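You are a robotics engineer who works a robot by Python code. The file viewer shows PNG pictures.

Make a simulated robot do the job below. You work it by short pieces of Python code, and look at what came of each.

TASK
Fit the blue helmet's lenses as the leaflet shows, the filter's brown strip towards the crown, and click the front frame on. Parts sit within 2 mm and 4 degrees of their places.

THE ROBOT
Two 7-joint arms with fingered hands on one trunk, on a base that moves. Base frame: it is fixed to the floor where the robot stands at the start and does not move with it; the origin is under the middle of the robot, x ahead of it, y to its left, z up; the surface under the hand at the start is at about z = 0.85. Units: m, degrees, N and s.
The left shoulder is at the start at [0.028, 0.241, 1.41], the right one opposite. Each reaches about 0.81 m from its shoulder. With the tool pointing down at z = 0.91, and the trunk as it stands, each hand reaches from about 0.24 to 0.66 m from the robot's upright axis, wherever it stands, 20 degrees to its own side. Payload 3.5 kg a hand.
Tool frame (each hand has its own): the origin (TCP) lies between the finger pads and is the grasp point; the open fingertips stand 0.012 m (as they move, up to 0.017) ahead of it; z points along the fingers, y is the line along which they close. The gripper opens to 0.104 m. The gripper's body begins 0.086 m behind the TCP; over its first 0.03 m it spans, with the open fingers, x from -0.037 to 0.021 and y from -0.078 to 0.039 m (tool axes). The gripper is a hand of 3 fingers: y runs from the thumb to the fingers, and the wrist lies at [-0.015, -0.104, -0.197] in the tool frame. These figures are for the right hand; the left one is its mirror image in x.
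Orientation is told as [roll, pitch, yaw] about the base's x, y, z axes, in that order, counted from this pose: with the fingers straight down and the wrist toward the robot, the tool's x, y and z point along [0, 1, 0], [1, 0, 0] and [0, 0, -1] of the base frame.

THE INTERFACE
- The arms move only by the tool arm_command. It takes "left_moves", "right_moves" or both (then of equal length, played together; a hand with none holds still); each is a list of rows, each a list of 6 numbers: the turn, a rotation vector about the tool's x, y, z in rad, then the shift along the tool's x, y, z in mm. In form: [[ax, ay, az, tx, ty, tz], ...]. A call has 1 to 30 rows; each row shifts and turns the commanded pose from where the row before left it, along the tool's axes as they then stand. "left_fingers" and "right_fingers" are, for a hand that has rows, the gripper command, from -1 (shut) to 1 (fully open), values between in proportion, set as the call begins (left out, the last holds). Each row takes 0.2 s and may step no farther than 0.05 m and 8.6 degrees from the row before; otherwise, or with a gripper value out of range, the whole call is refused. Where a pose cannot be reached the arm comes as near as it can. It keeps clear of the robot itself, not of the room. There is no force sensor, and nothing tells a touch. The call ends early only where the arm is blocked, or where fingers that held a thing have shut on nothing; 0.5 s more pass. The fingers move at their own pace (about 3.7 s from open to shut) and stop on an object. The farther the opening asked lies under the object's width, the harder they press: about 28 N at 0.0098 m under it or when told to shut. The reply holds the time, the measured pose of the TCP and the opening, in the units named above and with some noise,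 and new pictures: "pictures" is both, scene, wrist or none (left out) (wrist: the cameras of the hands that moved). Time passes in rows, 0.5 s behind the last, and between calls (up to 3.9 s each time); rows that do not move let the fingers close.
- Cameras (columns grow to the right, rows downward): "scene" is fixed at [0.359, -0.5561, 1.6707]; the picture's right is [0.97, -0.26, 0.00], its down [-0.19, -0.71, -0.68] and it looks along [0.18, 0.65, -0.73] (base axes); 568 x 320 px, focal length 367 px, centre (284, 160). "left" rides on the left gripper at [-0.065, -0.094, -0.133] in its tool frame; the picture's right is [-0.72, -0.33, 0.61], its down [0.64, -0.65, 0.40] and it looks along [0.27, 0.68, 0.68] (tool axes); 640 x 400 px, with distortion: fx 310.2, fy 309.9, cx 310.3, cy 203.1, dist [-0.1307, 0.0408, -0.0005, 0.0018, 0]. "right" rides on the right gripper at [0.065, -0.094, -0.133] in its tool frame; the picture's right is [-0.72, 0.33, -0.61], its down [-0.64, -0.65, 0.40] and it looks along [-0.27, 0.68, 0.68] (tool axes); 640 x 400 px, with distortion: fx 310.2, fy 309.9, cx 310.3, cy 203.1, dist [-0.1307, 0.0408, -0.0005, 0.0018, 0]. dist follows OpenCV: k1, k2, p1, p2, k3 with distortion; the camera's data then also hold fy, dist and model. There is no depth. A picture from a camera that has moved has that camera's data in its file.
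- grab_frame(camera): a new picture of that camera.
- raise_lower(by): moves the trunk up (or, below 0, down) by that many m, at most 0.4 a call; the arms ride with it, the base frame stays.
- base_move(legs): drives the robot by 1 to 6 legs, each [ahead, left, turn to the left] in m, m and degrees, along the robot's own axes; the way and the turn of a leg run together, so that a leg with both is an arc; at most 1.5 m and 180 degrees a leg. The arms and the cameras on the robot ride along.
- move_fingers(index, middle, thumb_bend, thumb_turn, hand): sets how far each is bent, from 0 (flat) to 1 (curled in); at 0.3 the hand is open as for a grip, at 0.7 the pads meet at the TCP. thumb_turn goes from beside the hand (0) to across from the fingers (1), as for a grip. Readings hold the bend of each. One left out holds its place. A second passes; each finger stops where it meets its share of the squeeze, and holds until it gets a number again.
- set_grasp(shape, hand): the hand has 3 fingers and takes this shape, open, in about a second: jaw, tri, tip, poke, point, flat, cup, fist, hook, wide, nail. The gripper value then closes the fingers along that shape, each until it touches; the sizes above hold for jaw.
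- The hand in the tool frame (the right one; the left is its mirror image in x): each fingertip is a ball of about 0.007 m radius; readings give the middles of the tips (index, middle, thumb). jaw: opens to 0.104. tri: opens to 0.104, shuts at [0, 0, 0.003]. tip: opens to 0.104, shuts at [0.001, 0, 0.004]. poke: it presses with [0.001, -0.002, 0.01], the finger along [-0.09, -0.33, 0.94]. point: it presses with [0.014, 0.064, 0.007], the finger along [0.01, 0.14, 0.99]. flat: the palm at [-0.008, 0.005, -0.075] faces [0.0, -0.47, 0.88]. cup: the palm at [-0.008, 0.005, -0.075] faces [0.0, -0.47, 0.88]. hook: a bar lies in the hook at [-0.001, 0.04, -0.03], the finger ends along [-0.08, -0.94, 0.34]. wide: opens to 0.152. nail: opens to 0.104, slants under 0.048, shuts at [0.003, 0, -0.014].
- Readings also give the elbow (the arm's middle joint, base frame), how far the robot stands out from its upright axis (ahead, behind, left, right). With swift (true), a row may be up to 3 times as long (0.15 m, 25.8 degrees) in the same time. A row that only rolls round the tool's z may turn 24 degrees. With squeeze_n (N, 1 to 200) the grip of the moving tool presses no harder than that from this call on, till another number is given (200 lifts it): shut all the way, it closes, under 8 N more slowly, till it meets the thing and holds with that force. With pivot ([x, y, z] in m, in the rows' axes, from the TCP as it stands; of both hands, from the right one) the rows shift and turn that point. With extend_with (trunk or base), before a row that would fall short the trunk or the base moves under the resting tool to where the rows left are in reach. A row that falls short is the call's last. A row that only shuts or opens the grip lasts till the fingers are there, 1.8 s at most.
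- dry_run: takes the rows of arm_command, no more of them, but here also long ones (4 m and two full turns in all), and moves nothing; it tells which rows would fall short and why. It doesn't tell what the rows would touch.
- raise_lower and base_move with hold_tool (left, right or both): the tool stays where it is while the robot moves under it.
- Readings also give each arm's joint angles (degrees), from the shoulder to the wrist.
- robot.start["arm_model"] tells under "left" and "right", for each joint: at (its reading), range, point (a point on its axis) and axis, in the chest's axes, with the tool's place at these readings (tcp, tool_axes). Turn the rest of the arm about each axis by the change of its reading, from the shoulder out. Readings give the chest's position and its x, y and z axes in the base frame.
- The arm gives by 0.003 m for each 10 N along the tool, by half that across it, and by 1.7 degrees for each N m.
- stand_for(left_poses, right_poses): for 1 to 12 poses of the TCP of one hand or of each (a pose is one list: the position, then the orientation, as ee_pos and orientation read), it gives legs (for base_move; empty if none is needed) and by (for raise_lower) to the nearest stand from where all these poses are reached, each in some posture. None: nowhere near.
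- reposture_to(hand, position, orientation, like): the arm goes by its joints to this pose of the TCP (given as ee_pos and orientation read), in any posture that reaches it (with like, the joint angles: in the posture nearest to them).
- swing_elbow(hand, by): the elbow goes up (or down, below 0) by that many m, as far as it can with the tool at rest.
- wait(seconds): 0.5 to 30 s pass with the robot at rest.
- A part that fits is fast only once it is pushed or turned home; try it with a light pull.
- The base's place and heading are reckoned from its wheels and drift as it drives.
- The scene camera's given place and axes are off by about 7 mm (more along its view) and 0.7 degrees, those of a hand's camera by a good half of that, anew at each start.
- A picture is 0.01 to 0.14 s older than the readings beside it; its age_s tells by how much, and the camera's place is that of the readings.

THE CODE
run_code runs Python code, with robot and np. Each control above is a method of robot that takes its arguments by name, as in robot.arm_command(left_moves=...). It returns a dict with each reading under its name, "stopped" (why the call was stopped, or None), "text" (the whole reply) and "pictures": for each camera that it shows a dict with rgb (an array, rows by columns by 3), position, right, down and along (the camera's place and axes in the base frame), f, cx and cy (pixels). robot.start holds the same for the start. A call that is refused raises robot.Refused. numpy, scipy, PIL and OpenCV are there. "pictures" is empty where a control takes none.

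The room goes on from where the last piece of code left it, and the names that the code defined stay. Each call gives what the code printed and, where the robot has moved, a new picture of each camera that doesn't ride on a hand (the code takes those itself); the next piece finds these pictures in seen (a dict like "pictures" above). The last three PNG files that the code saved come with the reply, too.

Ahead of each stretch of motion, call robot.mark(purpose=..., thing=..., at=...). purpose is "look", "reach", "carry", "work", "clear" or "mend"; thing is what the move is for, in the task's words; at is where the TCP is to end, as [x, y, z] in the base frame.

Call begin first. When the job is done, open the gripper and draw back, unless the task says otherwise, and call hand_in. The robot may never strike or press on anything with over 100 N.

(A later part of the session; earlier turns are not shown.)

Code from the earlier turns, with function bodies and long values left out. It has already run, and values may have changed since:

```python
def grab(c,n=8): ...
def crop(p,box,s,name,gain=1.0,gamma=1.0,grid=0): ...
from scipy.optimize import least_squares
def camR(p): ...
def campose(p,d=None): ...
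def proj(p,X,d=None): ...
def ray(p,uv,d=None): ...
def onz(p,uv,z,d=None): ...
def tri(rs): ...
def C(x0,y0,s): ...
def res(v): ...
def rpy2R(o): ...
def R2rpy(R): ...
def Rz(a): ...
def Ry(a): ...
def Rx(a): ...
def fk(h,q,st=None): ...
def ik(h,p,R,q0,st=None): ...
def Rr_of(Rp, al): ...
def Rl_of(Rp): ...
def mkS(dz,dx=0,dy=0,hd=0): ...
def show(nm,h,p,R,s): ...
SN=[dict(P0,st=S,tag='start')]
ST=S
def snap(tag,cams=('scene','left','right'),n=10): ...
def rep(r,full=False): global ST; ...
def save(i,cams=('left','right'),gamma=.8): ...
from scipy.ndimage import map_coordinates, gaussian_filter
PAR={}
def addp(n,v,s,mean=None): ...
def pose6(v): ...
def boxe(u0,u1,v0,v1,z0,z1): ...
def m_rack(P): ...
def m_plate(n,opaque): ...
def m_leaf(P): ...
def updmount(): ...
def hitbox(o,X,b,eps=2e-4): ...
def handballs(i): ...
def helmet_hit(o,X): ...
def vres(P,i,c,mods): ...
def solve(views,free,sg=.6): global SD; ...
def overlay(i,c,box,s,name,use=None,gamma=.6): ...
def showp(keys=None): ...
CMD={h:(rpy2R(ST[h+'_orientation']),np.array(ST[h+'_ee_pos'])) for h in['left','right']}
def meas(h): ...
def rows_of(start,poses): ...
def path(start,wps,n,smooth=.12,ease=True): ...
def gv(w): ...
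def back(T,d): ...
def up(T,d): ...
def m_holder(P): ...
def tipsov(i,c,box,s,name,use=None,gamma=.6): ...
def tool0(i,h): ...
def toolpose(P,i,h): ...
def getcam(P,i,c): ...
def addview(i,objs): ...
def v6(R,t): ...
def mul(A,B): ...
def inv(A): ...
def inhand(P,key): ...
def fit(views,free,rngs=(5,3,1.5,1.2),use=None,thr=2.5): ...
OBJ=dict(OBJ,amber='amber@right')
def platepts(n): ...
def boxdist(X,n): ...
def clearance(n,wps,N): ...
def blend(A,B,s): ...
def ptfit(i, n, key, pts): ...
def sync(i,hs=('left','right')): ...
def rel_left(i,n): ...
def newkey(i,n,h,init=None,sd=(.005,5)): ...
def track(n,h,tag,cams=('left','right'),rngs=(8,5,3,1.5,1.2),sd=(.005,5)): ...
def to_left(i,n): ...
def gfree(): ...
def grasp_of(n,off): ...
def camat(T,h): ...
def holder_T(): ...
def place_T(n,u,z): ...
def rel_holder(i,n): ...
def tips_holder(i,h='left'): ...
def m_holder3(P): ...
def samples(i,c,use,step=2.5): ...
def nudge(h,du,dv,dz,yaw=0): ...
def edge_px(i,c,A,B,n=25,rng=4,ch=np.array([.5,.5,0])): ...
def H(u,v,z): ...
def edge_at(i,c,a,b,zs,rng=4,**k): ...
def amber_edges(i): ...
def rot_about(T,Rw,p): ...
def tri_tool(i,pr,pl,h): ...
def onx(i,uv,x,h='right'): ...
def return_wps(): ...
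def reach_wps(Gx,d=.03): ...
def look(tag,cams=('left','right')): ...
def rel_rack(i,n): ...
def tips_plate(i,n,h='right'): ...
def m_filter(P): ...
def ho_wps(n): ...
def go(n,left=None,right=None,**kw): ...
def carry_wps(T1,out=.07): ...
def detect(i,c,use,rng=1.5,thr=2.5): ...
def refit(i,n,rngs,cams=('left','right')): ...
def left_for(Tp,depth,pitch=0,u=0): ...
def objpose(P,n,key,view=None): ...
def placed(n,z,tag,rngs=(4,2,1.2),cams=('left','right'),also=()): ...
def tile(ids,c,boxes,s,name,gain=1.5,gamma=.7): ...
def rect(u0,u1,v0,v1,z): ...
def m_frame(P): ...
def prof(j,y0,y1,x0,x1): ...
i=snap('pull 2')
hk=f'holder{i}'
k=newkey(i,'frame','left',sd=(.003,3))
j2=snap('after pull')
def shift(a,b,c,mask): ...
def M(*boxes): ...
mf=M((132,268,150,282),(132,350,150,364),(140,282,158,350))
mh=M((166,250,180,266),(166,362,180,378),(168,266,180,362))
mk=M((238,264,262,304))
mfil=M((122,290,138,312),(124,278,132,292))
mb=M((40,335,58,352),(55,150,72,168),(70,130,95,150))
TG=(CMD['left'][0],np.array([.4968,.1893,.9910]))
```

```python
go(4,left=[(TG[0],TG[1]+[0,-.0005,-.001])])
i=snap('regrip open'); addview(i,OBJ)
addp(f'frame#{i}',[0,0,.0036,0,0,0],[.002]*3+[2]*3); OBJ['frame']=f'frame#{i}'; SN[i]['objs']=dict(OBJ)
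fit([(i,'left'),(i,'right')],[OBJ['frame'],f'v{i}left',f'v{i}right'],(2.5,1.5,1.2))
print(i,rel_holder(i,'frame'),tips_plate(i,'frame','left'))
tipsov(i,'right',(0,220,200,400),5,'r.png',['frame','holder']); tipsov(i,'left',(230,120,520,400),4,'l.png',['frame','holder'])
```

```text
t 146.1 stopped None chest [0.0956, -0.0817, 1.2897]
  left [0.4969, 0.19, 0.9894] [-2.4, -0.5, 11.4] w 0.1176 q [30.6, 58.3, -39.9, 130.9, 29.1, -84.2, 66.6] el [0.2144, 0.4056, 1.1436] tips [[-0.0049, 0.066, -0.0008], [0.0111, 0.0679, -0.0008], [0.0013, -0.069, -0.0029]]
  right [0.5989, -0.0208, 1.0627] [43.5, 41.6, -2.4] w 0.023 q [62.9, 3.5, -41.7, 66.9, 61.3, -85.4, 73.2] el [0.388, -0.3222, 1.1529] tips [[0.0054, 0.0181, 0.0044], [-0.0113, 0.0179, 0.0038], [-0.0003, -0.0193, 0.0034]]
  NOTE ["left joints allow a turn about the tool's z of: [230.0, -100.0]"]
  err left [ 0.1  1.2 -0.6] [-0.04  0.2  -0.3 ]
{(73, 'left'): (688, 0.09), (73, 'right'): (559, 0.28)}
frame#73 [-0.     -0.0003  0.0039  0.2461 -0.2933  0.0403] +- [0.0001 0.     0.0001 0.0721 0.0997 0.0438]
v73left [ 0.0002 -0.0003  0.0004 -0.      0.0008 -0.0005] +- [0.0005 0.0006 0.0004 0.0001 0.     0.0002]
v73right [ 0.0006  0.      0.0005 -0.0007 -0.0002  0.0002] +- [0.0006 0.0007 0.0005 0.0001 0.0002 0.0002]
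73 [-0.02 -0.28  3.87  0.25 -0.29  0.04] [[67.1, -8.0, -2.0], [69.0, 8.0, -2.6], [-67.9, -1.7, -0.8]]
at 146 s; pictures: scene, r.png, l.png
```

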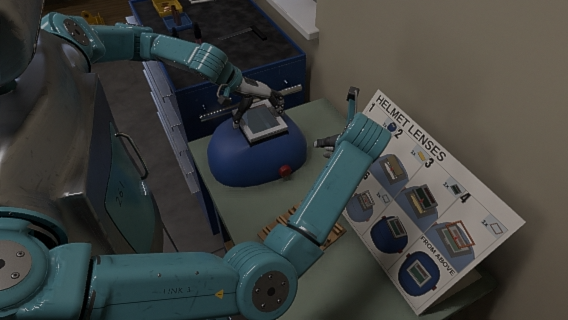

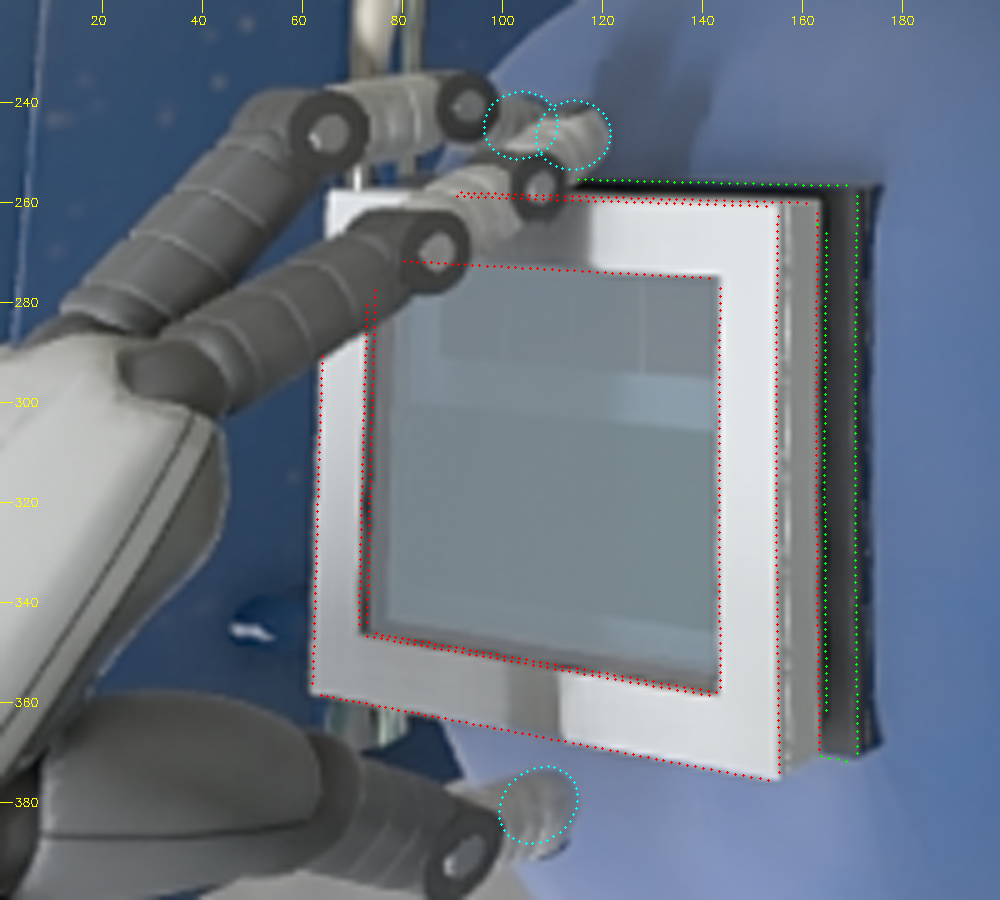

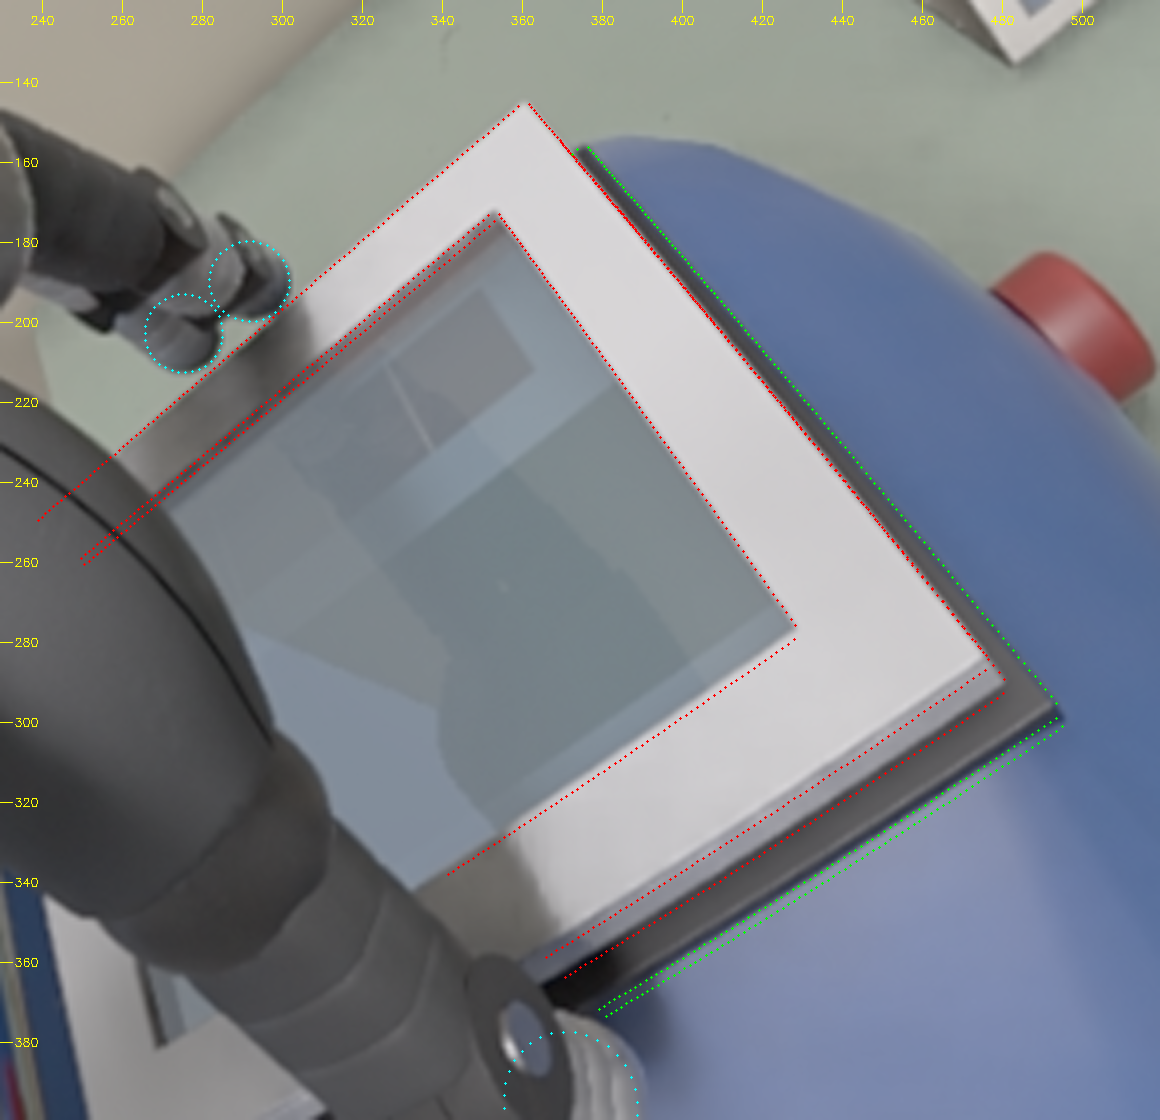

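```python
go(1,lf=-1,squeeze_n=12)
ia=snap('regrip closed'); addview(ia,OBJ)
T=nudge('left',0,0,5.5,0)
robot.mark(purpose='work',thing='front frame',at=[float(x) for x in T[1]])
go(4,left=[T])
ib=snap('pull 3'); addview(ib,OBJ)
for j in (69,73,ia,ib): print(j,prof(j,284,292,120,180),'|',prof(j,322,328,55,84),'| rim',prof(j,318,326,248,270))
for j in (73,ia,ib):
    h=shift(69,j,'right',mh); print(j,SN[j]['tag'],'holder',h.round(2),'frame-holder',(shift(69,j,'right',mf)-h).round(2),'knob',shift(69,j,'right',mk).round(2),'room',shift(69,j,'right',mb).round(2))
tile([ia,ib],'right',[(40,230,200,400)],4,'r.png',1,.7); tile([ia,ib],'left',[(240,120,540,400)],2,'l.png',1,.7)
```

```text
t 148.0 stopped None chest [0.0952, -0.0827, 1.2892]
  left [0.4961, 0.1908, 0.9907] [-2.4, -0.5, 11.5] w 0.103 q [30.7, 58.3, -39.8, 130.9, 29.3, -84.3, 66.6] el [0.2148, 0.4083, 1.1465] tips [[-0.0057, 0.0568, 0.0032], [0.0104, 0.0563, 0.0033], [0.0002, -0.0625, 0.0002]]
  right [0.5986, -0.0206, 1.0634] [43.5, 41.6, -2.4] w 0.023 q [62.8, 3.5, -41.7, 66.9, 61.3, -85.4, 73.2] el [0.388, -0.3222, 1.1529] tips [[0.0054, 0.0181, 0.0044], [-0.0113, 0.0179, 0.0038], [-0.0003, -0.0193, 0.0034]]
  NOTE ["left joints allow a turn about the tool's z of: [230.0, -100.0]"]
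  err left [-0.7  2.   0.7] [-0.04  0.2  -0.2 ]
t 148.8 stopped None chest [0.0946, -0.0824, 1.2904]
  left [0.4955, 0.189, 0.9926] [-2.3, -0.2, 11.7] w 0.0963 q [31.1, 58.2, -39.7, 131.0, 29.9, -84.9, 66.4] el [0.2123, 0.4017, 1.145] tips [[-0.0059, 0.057, 0.0046], [0.0104, 0.0563, 0.0033], [0.0002, -0.0625, 0.0002]]
  right [0.5994, -0.0214, 1.0642] [43.5, 41.6, -2.4] w 0.023 q [62.9, 3.5, -41.7, 66.9, 61.3, -85.4, 73.2] el [0.388, -0.3222, 1.1529] tips [[0.0054, 0.0181, 0.0044], [-0.0113, 0.0179, 0.0038], [-0.0003, -0.0193, 0.0034]]
  NOTE ["left joints allow a turn about the tool's z of: [230.0, -90.0]"]
  err left [-1.3  0.2 -2.9] [-0.    0.51  0.  ]
69 [(141.9, 12), (143.5, 191), (145.0, 19), (153.1, 13), (155.1, 150), (156.5, 105), (157.7, 111), (158.9, 13), (163.5, 108), (165.3, 14), (169.3, 18), (170.9, 28), (172.5, 25), (174.5, 78)] | [(62.8, 141), (64.8, 19), (70.1, 21), (71.7, 143), (74.1, 41), (77.6, 24)] | rim [(259.0, 66), (260.8, 13)]
73 [(143.4, 189), (144.9, 32), (153.1, 12), (154.9, 146), (156.5, 101), (157.7, 106), (158.9, 14), (163.5, 99), (165.2, 14), (169.2, 16), (170.8, 27), (174.4, 69)] | [(62.5, 178), (64.1, 14), (70.0, 12), (71.6, 159), (73.7, 47), (77.4, 24)] | rim [(259.2, 68), (260.9, 14)]
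74 [(143.5, 193), (144.9, 25), (153.1, 13), (155.0, 145), (156.5, 96), (157.7, 101), (158.9, 12), (163.5, 105), (165.2, 14), (169.2, 17), (170.8, 29), (172.5, 24), (174.5, 77)] | [(62.5, 171), (70.1, 15), (71.6, 158), (73.9, 46), (77.4, 25)] | rim [(259.4, 81), (260.9, 16)]
75 [(141.9, 12), (143.6, 166), (155.3, 147), (156.6, 39), (157.7, 48), (163.6, 102), (165.6, 15), (169.3, 15), (171.1, 26), (172.5, 22), (174.6, 78)] | [(62.5, 163), (70.1, 21), (71.6, 160), (74.0, 49), (77.5, 26)] | rim [(259.5, 83)]
73 regrip open holder [-0.07  0.56] frame-holder [-0.07  0.14] knob [0.02 0.33] room [-0.32  0.43]
74 regrip closed holder [-0.02  4.57] frame-holder [-0.11  0.13] knob [0.02 3.99] room [-0.21  0.19]
75 pull 3 holder [0.2  4.85] frame-holder [-0.07  0.02] knob [0.31 4.21] room [-0.27  0.37]
at 149 s; pictures: scene, r.png, l.png
```

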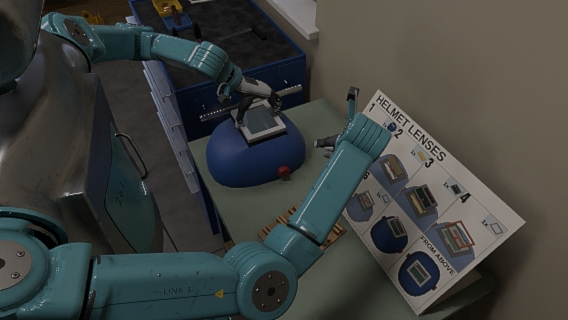

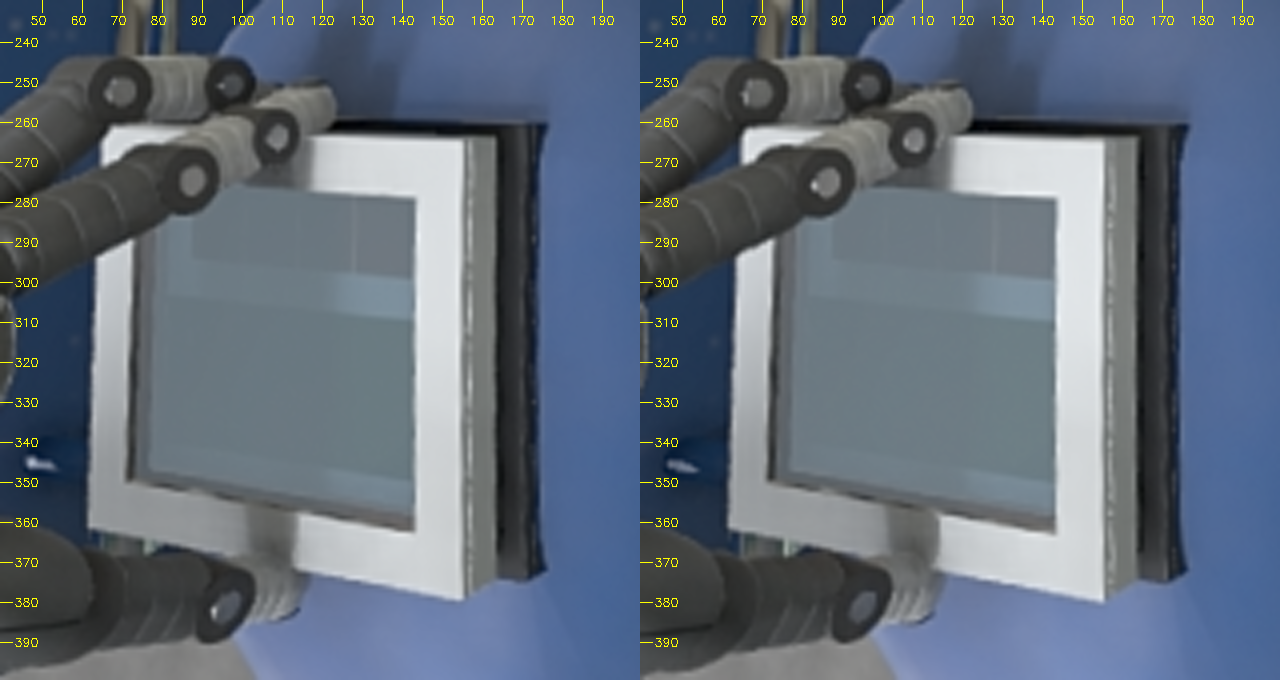

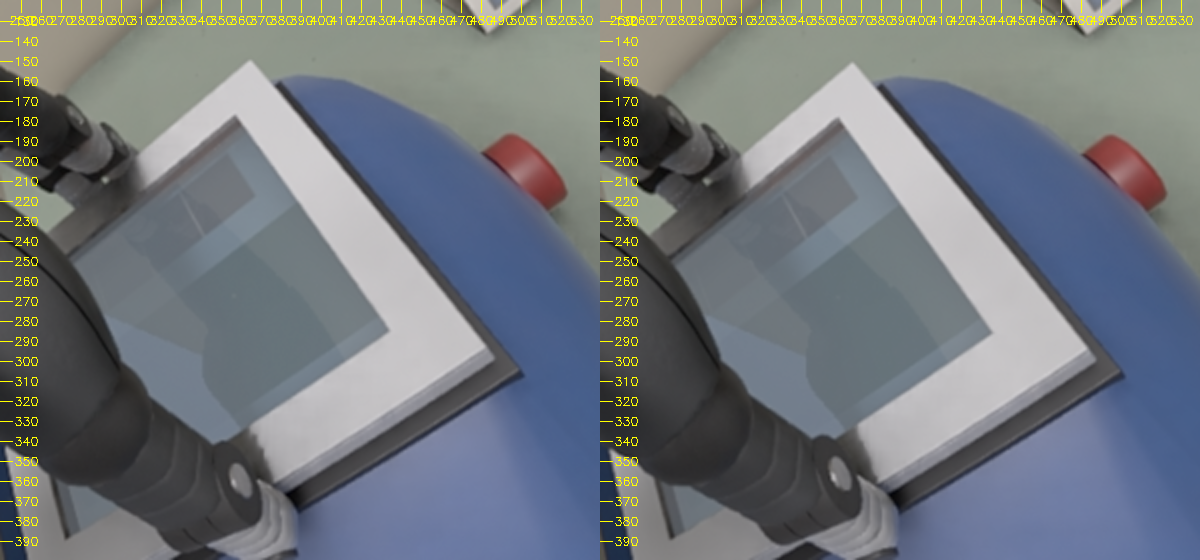

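```python
Trel=nudge('left',0,0,-3,0)
TLend=(Ry(-12)@CMD['left'][0],np.array([.485,.20,1.11]))
TRend=(CMD['right'][0],CMD['right'][1]+np.array([-.06,-.07,.04]))
print(go(10,left=[up(Trel,.04),TLend],right=[TRend],dry=True))
```

```text
left hand would fall short: row 9 (row 9: joint 4 at its end (1 is at the shoulder); short by 0.005 m and 1.0 degrees; the last pose is in reach with the trunk moved by 0.05 m; with extend_with the robot looks for a place from which the rows are in reach)
left fingertips at the last pose, as now bent (base frame): [[0.541, 0.206, 1.118], [0.538, 0.223, 1.116], [0.425, 0.188, 1.096]]
right fingertips at the last pose, as now bent (base frame): [[0.554, -0.084, 1.092], [0.546, -0.096, 1.083], [0.524, -0.088, 1.114]]
at 149 s; pictures: scene
```

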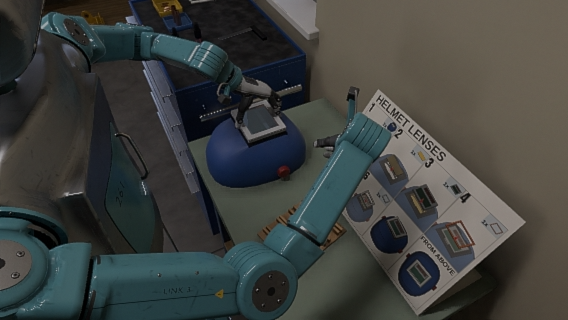

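```python
TLend=(Ry(-12)@CMD['left'][0],np.array([.515,.205,1.125]))
txt=go(10,left=[up(Trel,.04),TLend],right=[TRend],dry=True); print(txt)
if txt.startswith('every'):
    robot.mark(purpose='clear',thing='front frame',at=[float(x) for x in TLend[1]])
    go(3,left=[Trel],lf=1)
    print(ST['left_grip_width'])
    if ST['left_grip_width']>.115:
        go(10,left=[up(Trel,.04),TLend],right=[TRend],rf=1)
        i=snap('final'); addview(i,OBJ); save(i)
```

```text
every row is in reach
left fingertips at the last pose, as now bent (base frame): [[0.571, 0.211, 1.133], [0.568, 0.228, 1.131], [0.455, 0.193, 1.111]]
right fingertips at the last pose, as now bent (base frame): [[0.554, -0.084, 1.092], [0.546, -0.096, 1.083], [0.524, -0.088, 1.114]]
t 151.1 stopped None chest [0.0944, -0.0826, 1.2905]
  left [0.4984, 0.1897, 0.9914] [-2.3, -0.5, 11.6] w 0.1515 q [30.9, 58.2, -39.8, 130.8, 29.3, -84.5, 66.4] el [0.212, 0.4051, 1.1406] tips [[-0.0056, 0.0817, -0.0143], [0.011, 0.0825, -0.0131], [-0.0002, -0.0827, -0.0147]]
  right [0.5993, -0.0216, 1.0642] [43.5, 41.6, -2.4] w 0.023 q [62.9, 3.5, -41.7, 66.9, 61.3, -85.4, 73.2] el [0.388, -0.3222, 1.1529] tips [[0.0054, 0.0181, 0.0044], [-0.0113, 0.0179, 0.0038], [-0.0003, -0.0193, 0.0034]]
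  NOTE ["left joints allow a turn about the tool's z of: [230.0, -90.0]"]
  err left [ 1.6  0.9 -1.1] [ 0.06  0.22 -0.1 ]
0.1515
t 153.5 stopped None chest [0.0943, -0.0828, 1.2906]
  left [0.5158, 0.2058, 1.1253] [-4.8, -12.5, 11.8] w 0.1515 q [40.8, 63.3, -28.5, 139.1, 38.5, -90.4, 65.5] el [0.2239, 0.4219, 1.1874] tips [[-0.0056, 0.0817, -0.0143], [0.011, 0.0825, -0.0131], [-0.0002, -0.0827, -0.0147]]
  right [0.5392, -0.0905, 1.1033] [43.5, 41.7, -2.5] w 0.0978 q [58.0, 19.1, -39.7, 94.3, 69.6, -93.2, 84.6] el [0.3627, -0.4063, 1.1337] tips [[0.0054, 0.0569, 0.003], [-0.011, 0.059, 0.0039], [0.0005, -0.0598, 0.0008]]
  NOTE ["left joints allow a turn about the tool's z of: [240.0, -90.0]", "right joints allow a turn about the tool's z of: [80.0, -140.0]"]
  err left [0.8 0.8 0.3] [ 0.08 -0.04 -0.17]
  err right [0.2 0.4 0.8] [-0.    0.01 -0.02]
at 157 s; pictures: scene, left.png, right.png
```

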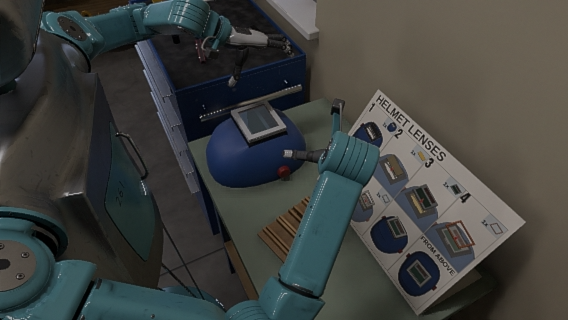

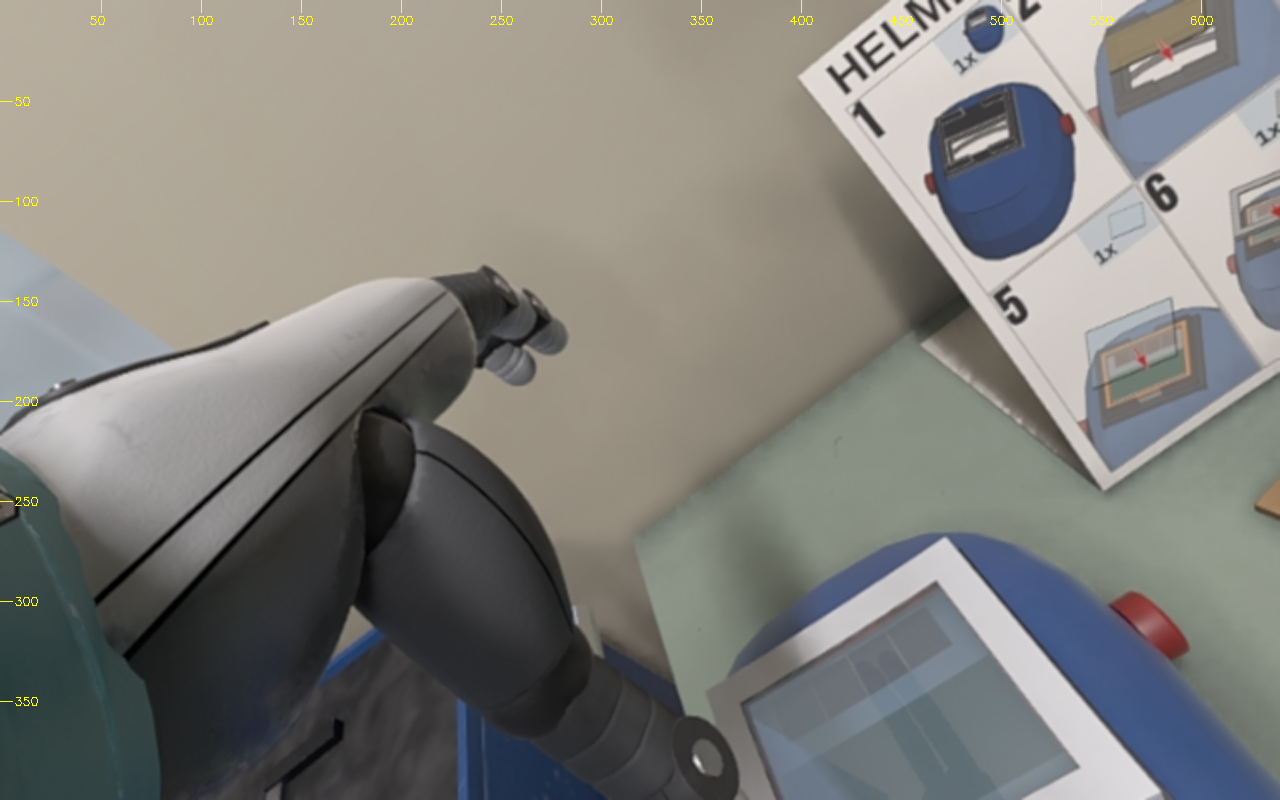

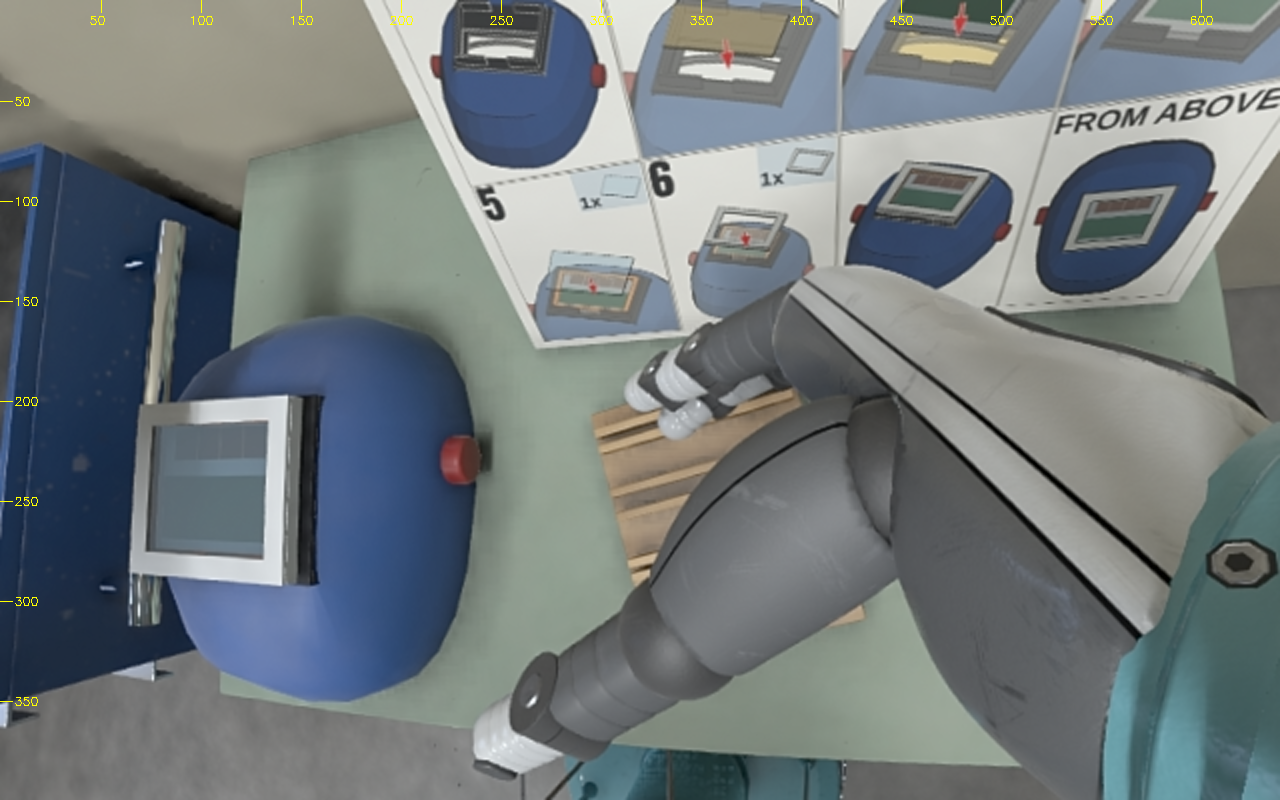

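```python
hk=f'holder{i}'; addp(hk,PAR['holder58']+np.array([-.0035,-.0007,0,0,0,0]),[.003,.003,.0003,.2,.2,2]); fk_=f'frame#{i}'; addp(fk_,[0,0,.0036,0,0,0],[.002]*3+[2]*3)
OBJ.update(holder=hk,frame=fk_); SN[i]['objs']=dict(OBJ); V=[(i,'left'),(i,'right')]; vs=[f'v{i}left',f'v{i}right']
fit(V,[hk]+vs,(3,1.5)); fit(V,[hk,fk_]+vs,(1.2,1.0))
print('frame',rel_holder(i,'frame'),'filter',rel_holder(i,'filter'),'helmet moved',(PAR[hk]-PAR['holder']).round(4))
overlay(i,'right',(50,180,190,310),7,'r.png',['frame','holder','filter'])
crop(SN[i]['scene'],(190,80,330,200),7,'t.png',1.3,.7,0)
```

```text
{(76, 'left'): (498, 0.09), (76, 'right'): (500, 0.14)}
holder76 [ 0.493   0.1917  0.989   0.0444  0.0081 11.3156] +- [0.0002 0.0002 0.0002 0.0709 0.1123 0.0543]
v76left [-0.0001 -0.0001 -0.0001  0.     -0.     -0.0004] +- [0.0006 0.0007 0.0006 0.0002 0.0002 0.0002]
v76right [-0.0003  0.      0.0005 -0.0002  0.0002 -0.0002] +- [0.0006 0.0007 0.0005 0.0002 0.0002 0.0003]
{(76, 'left'): (484, 0.1), (76, 'right'): (497, 0.14)}
holder76 [ 0.4928  0.1917  0.9886 -0.284   0.0047 11.3114] +- [0.0004 0.0002 0.0002 0.1736 0.1627 0.1039]
frame#76 [ 0.0001 -0.0001  0.0042  0.3175  0.0275  0.0237] +- [0.0003 0.0001 0.0002 0.1919 0.214  0.1114]
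v76left [ 0.      0.0001 -0.0001  0.0001 -0.0001 -0.0003] +- [0.0006 0.0007 0.0006 0.0002 0.0002 0.0002]
v76right [ 0.0001  0.0002  0.0005 -0.0003  0.0001  0.    ] +- [0.0007 0.0007 0.0006 0.0002 0.0002 0.0003]
frame [ 0.1  -0.1   4.22  0.32  0.03  0.02] filter [  0.   -0.5 -10.9   0.    0.    0.3] helmet moved [-0.0023 -0.0018 -0.0001 -0.3529  0.1321 -0.2149]
at 157 s; pictures: r.png, t.png
```

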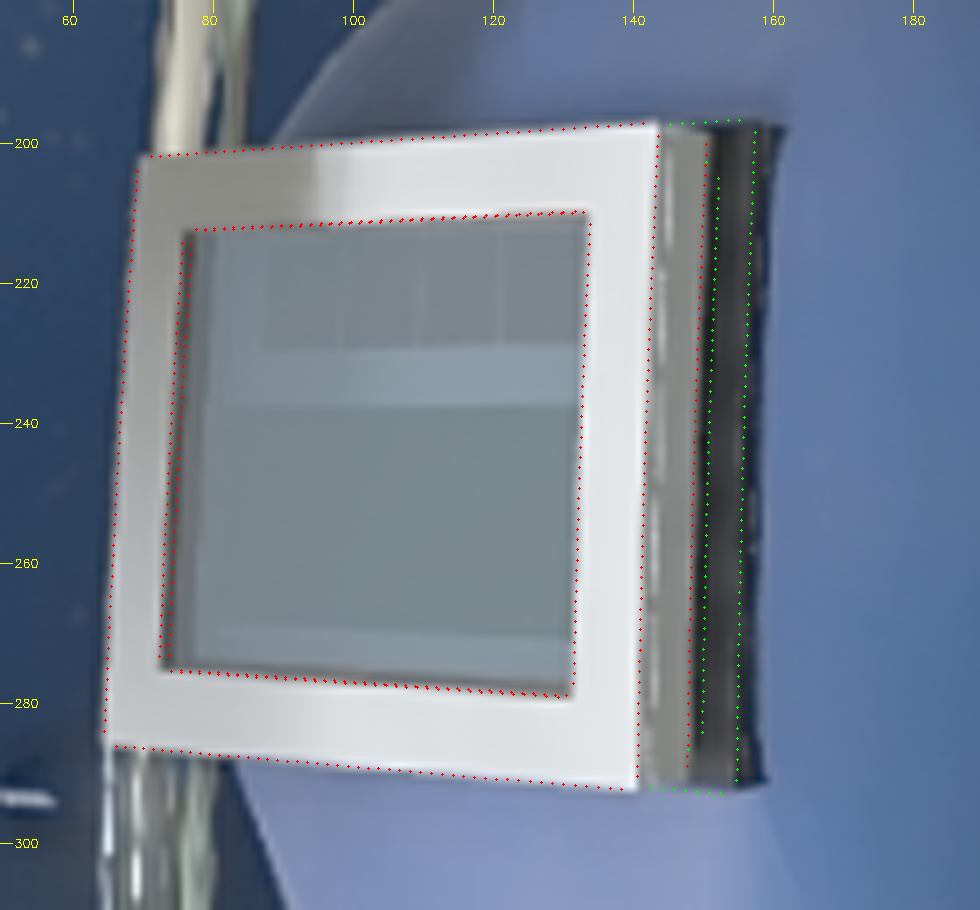

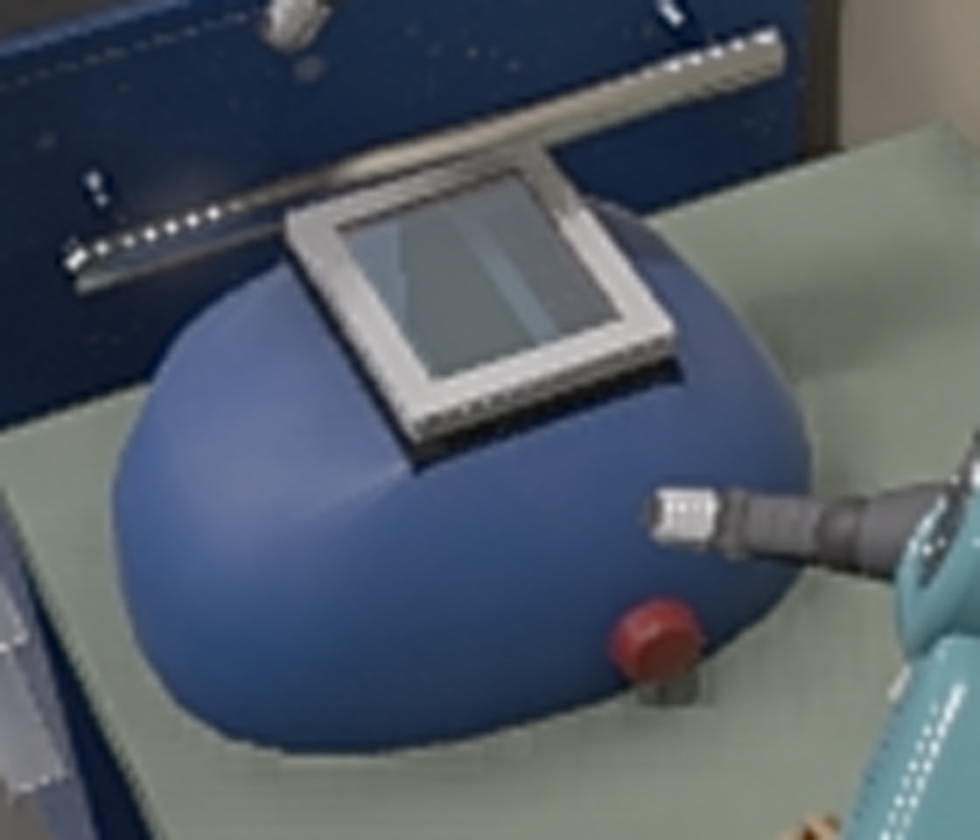

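Request:
hand_in()

```text
Handed in.
```

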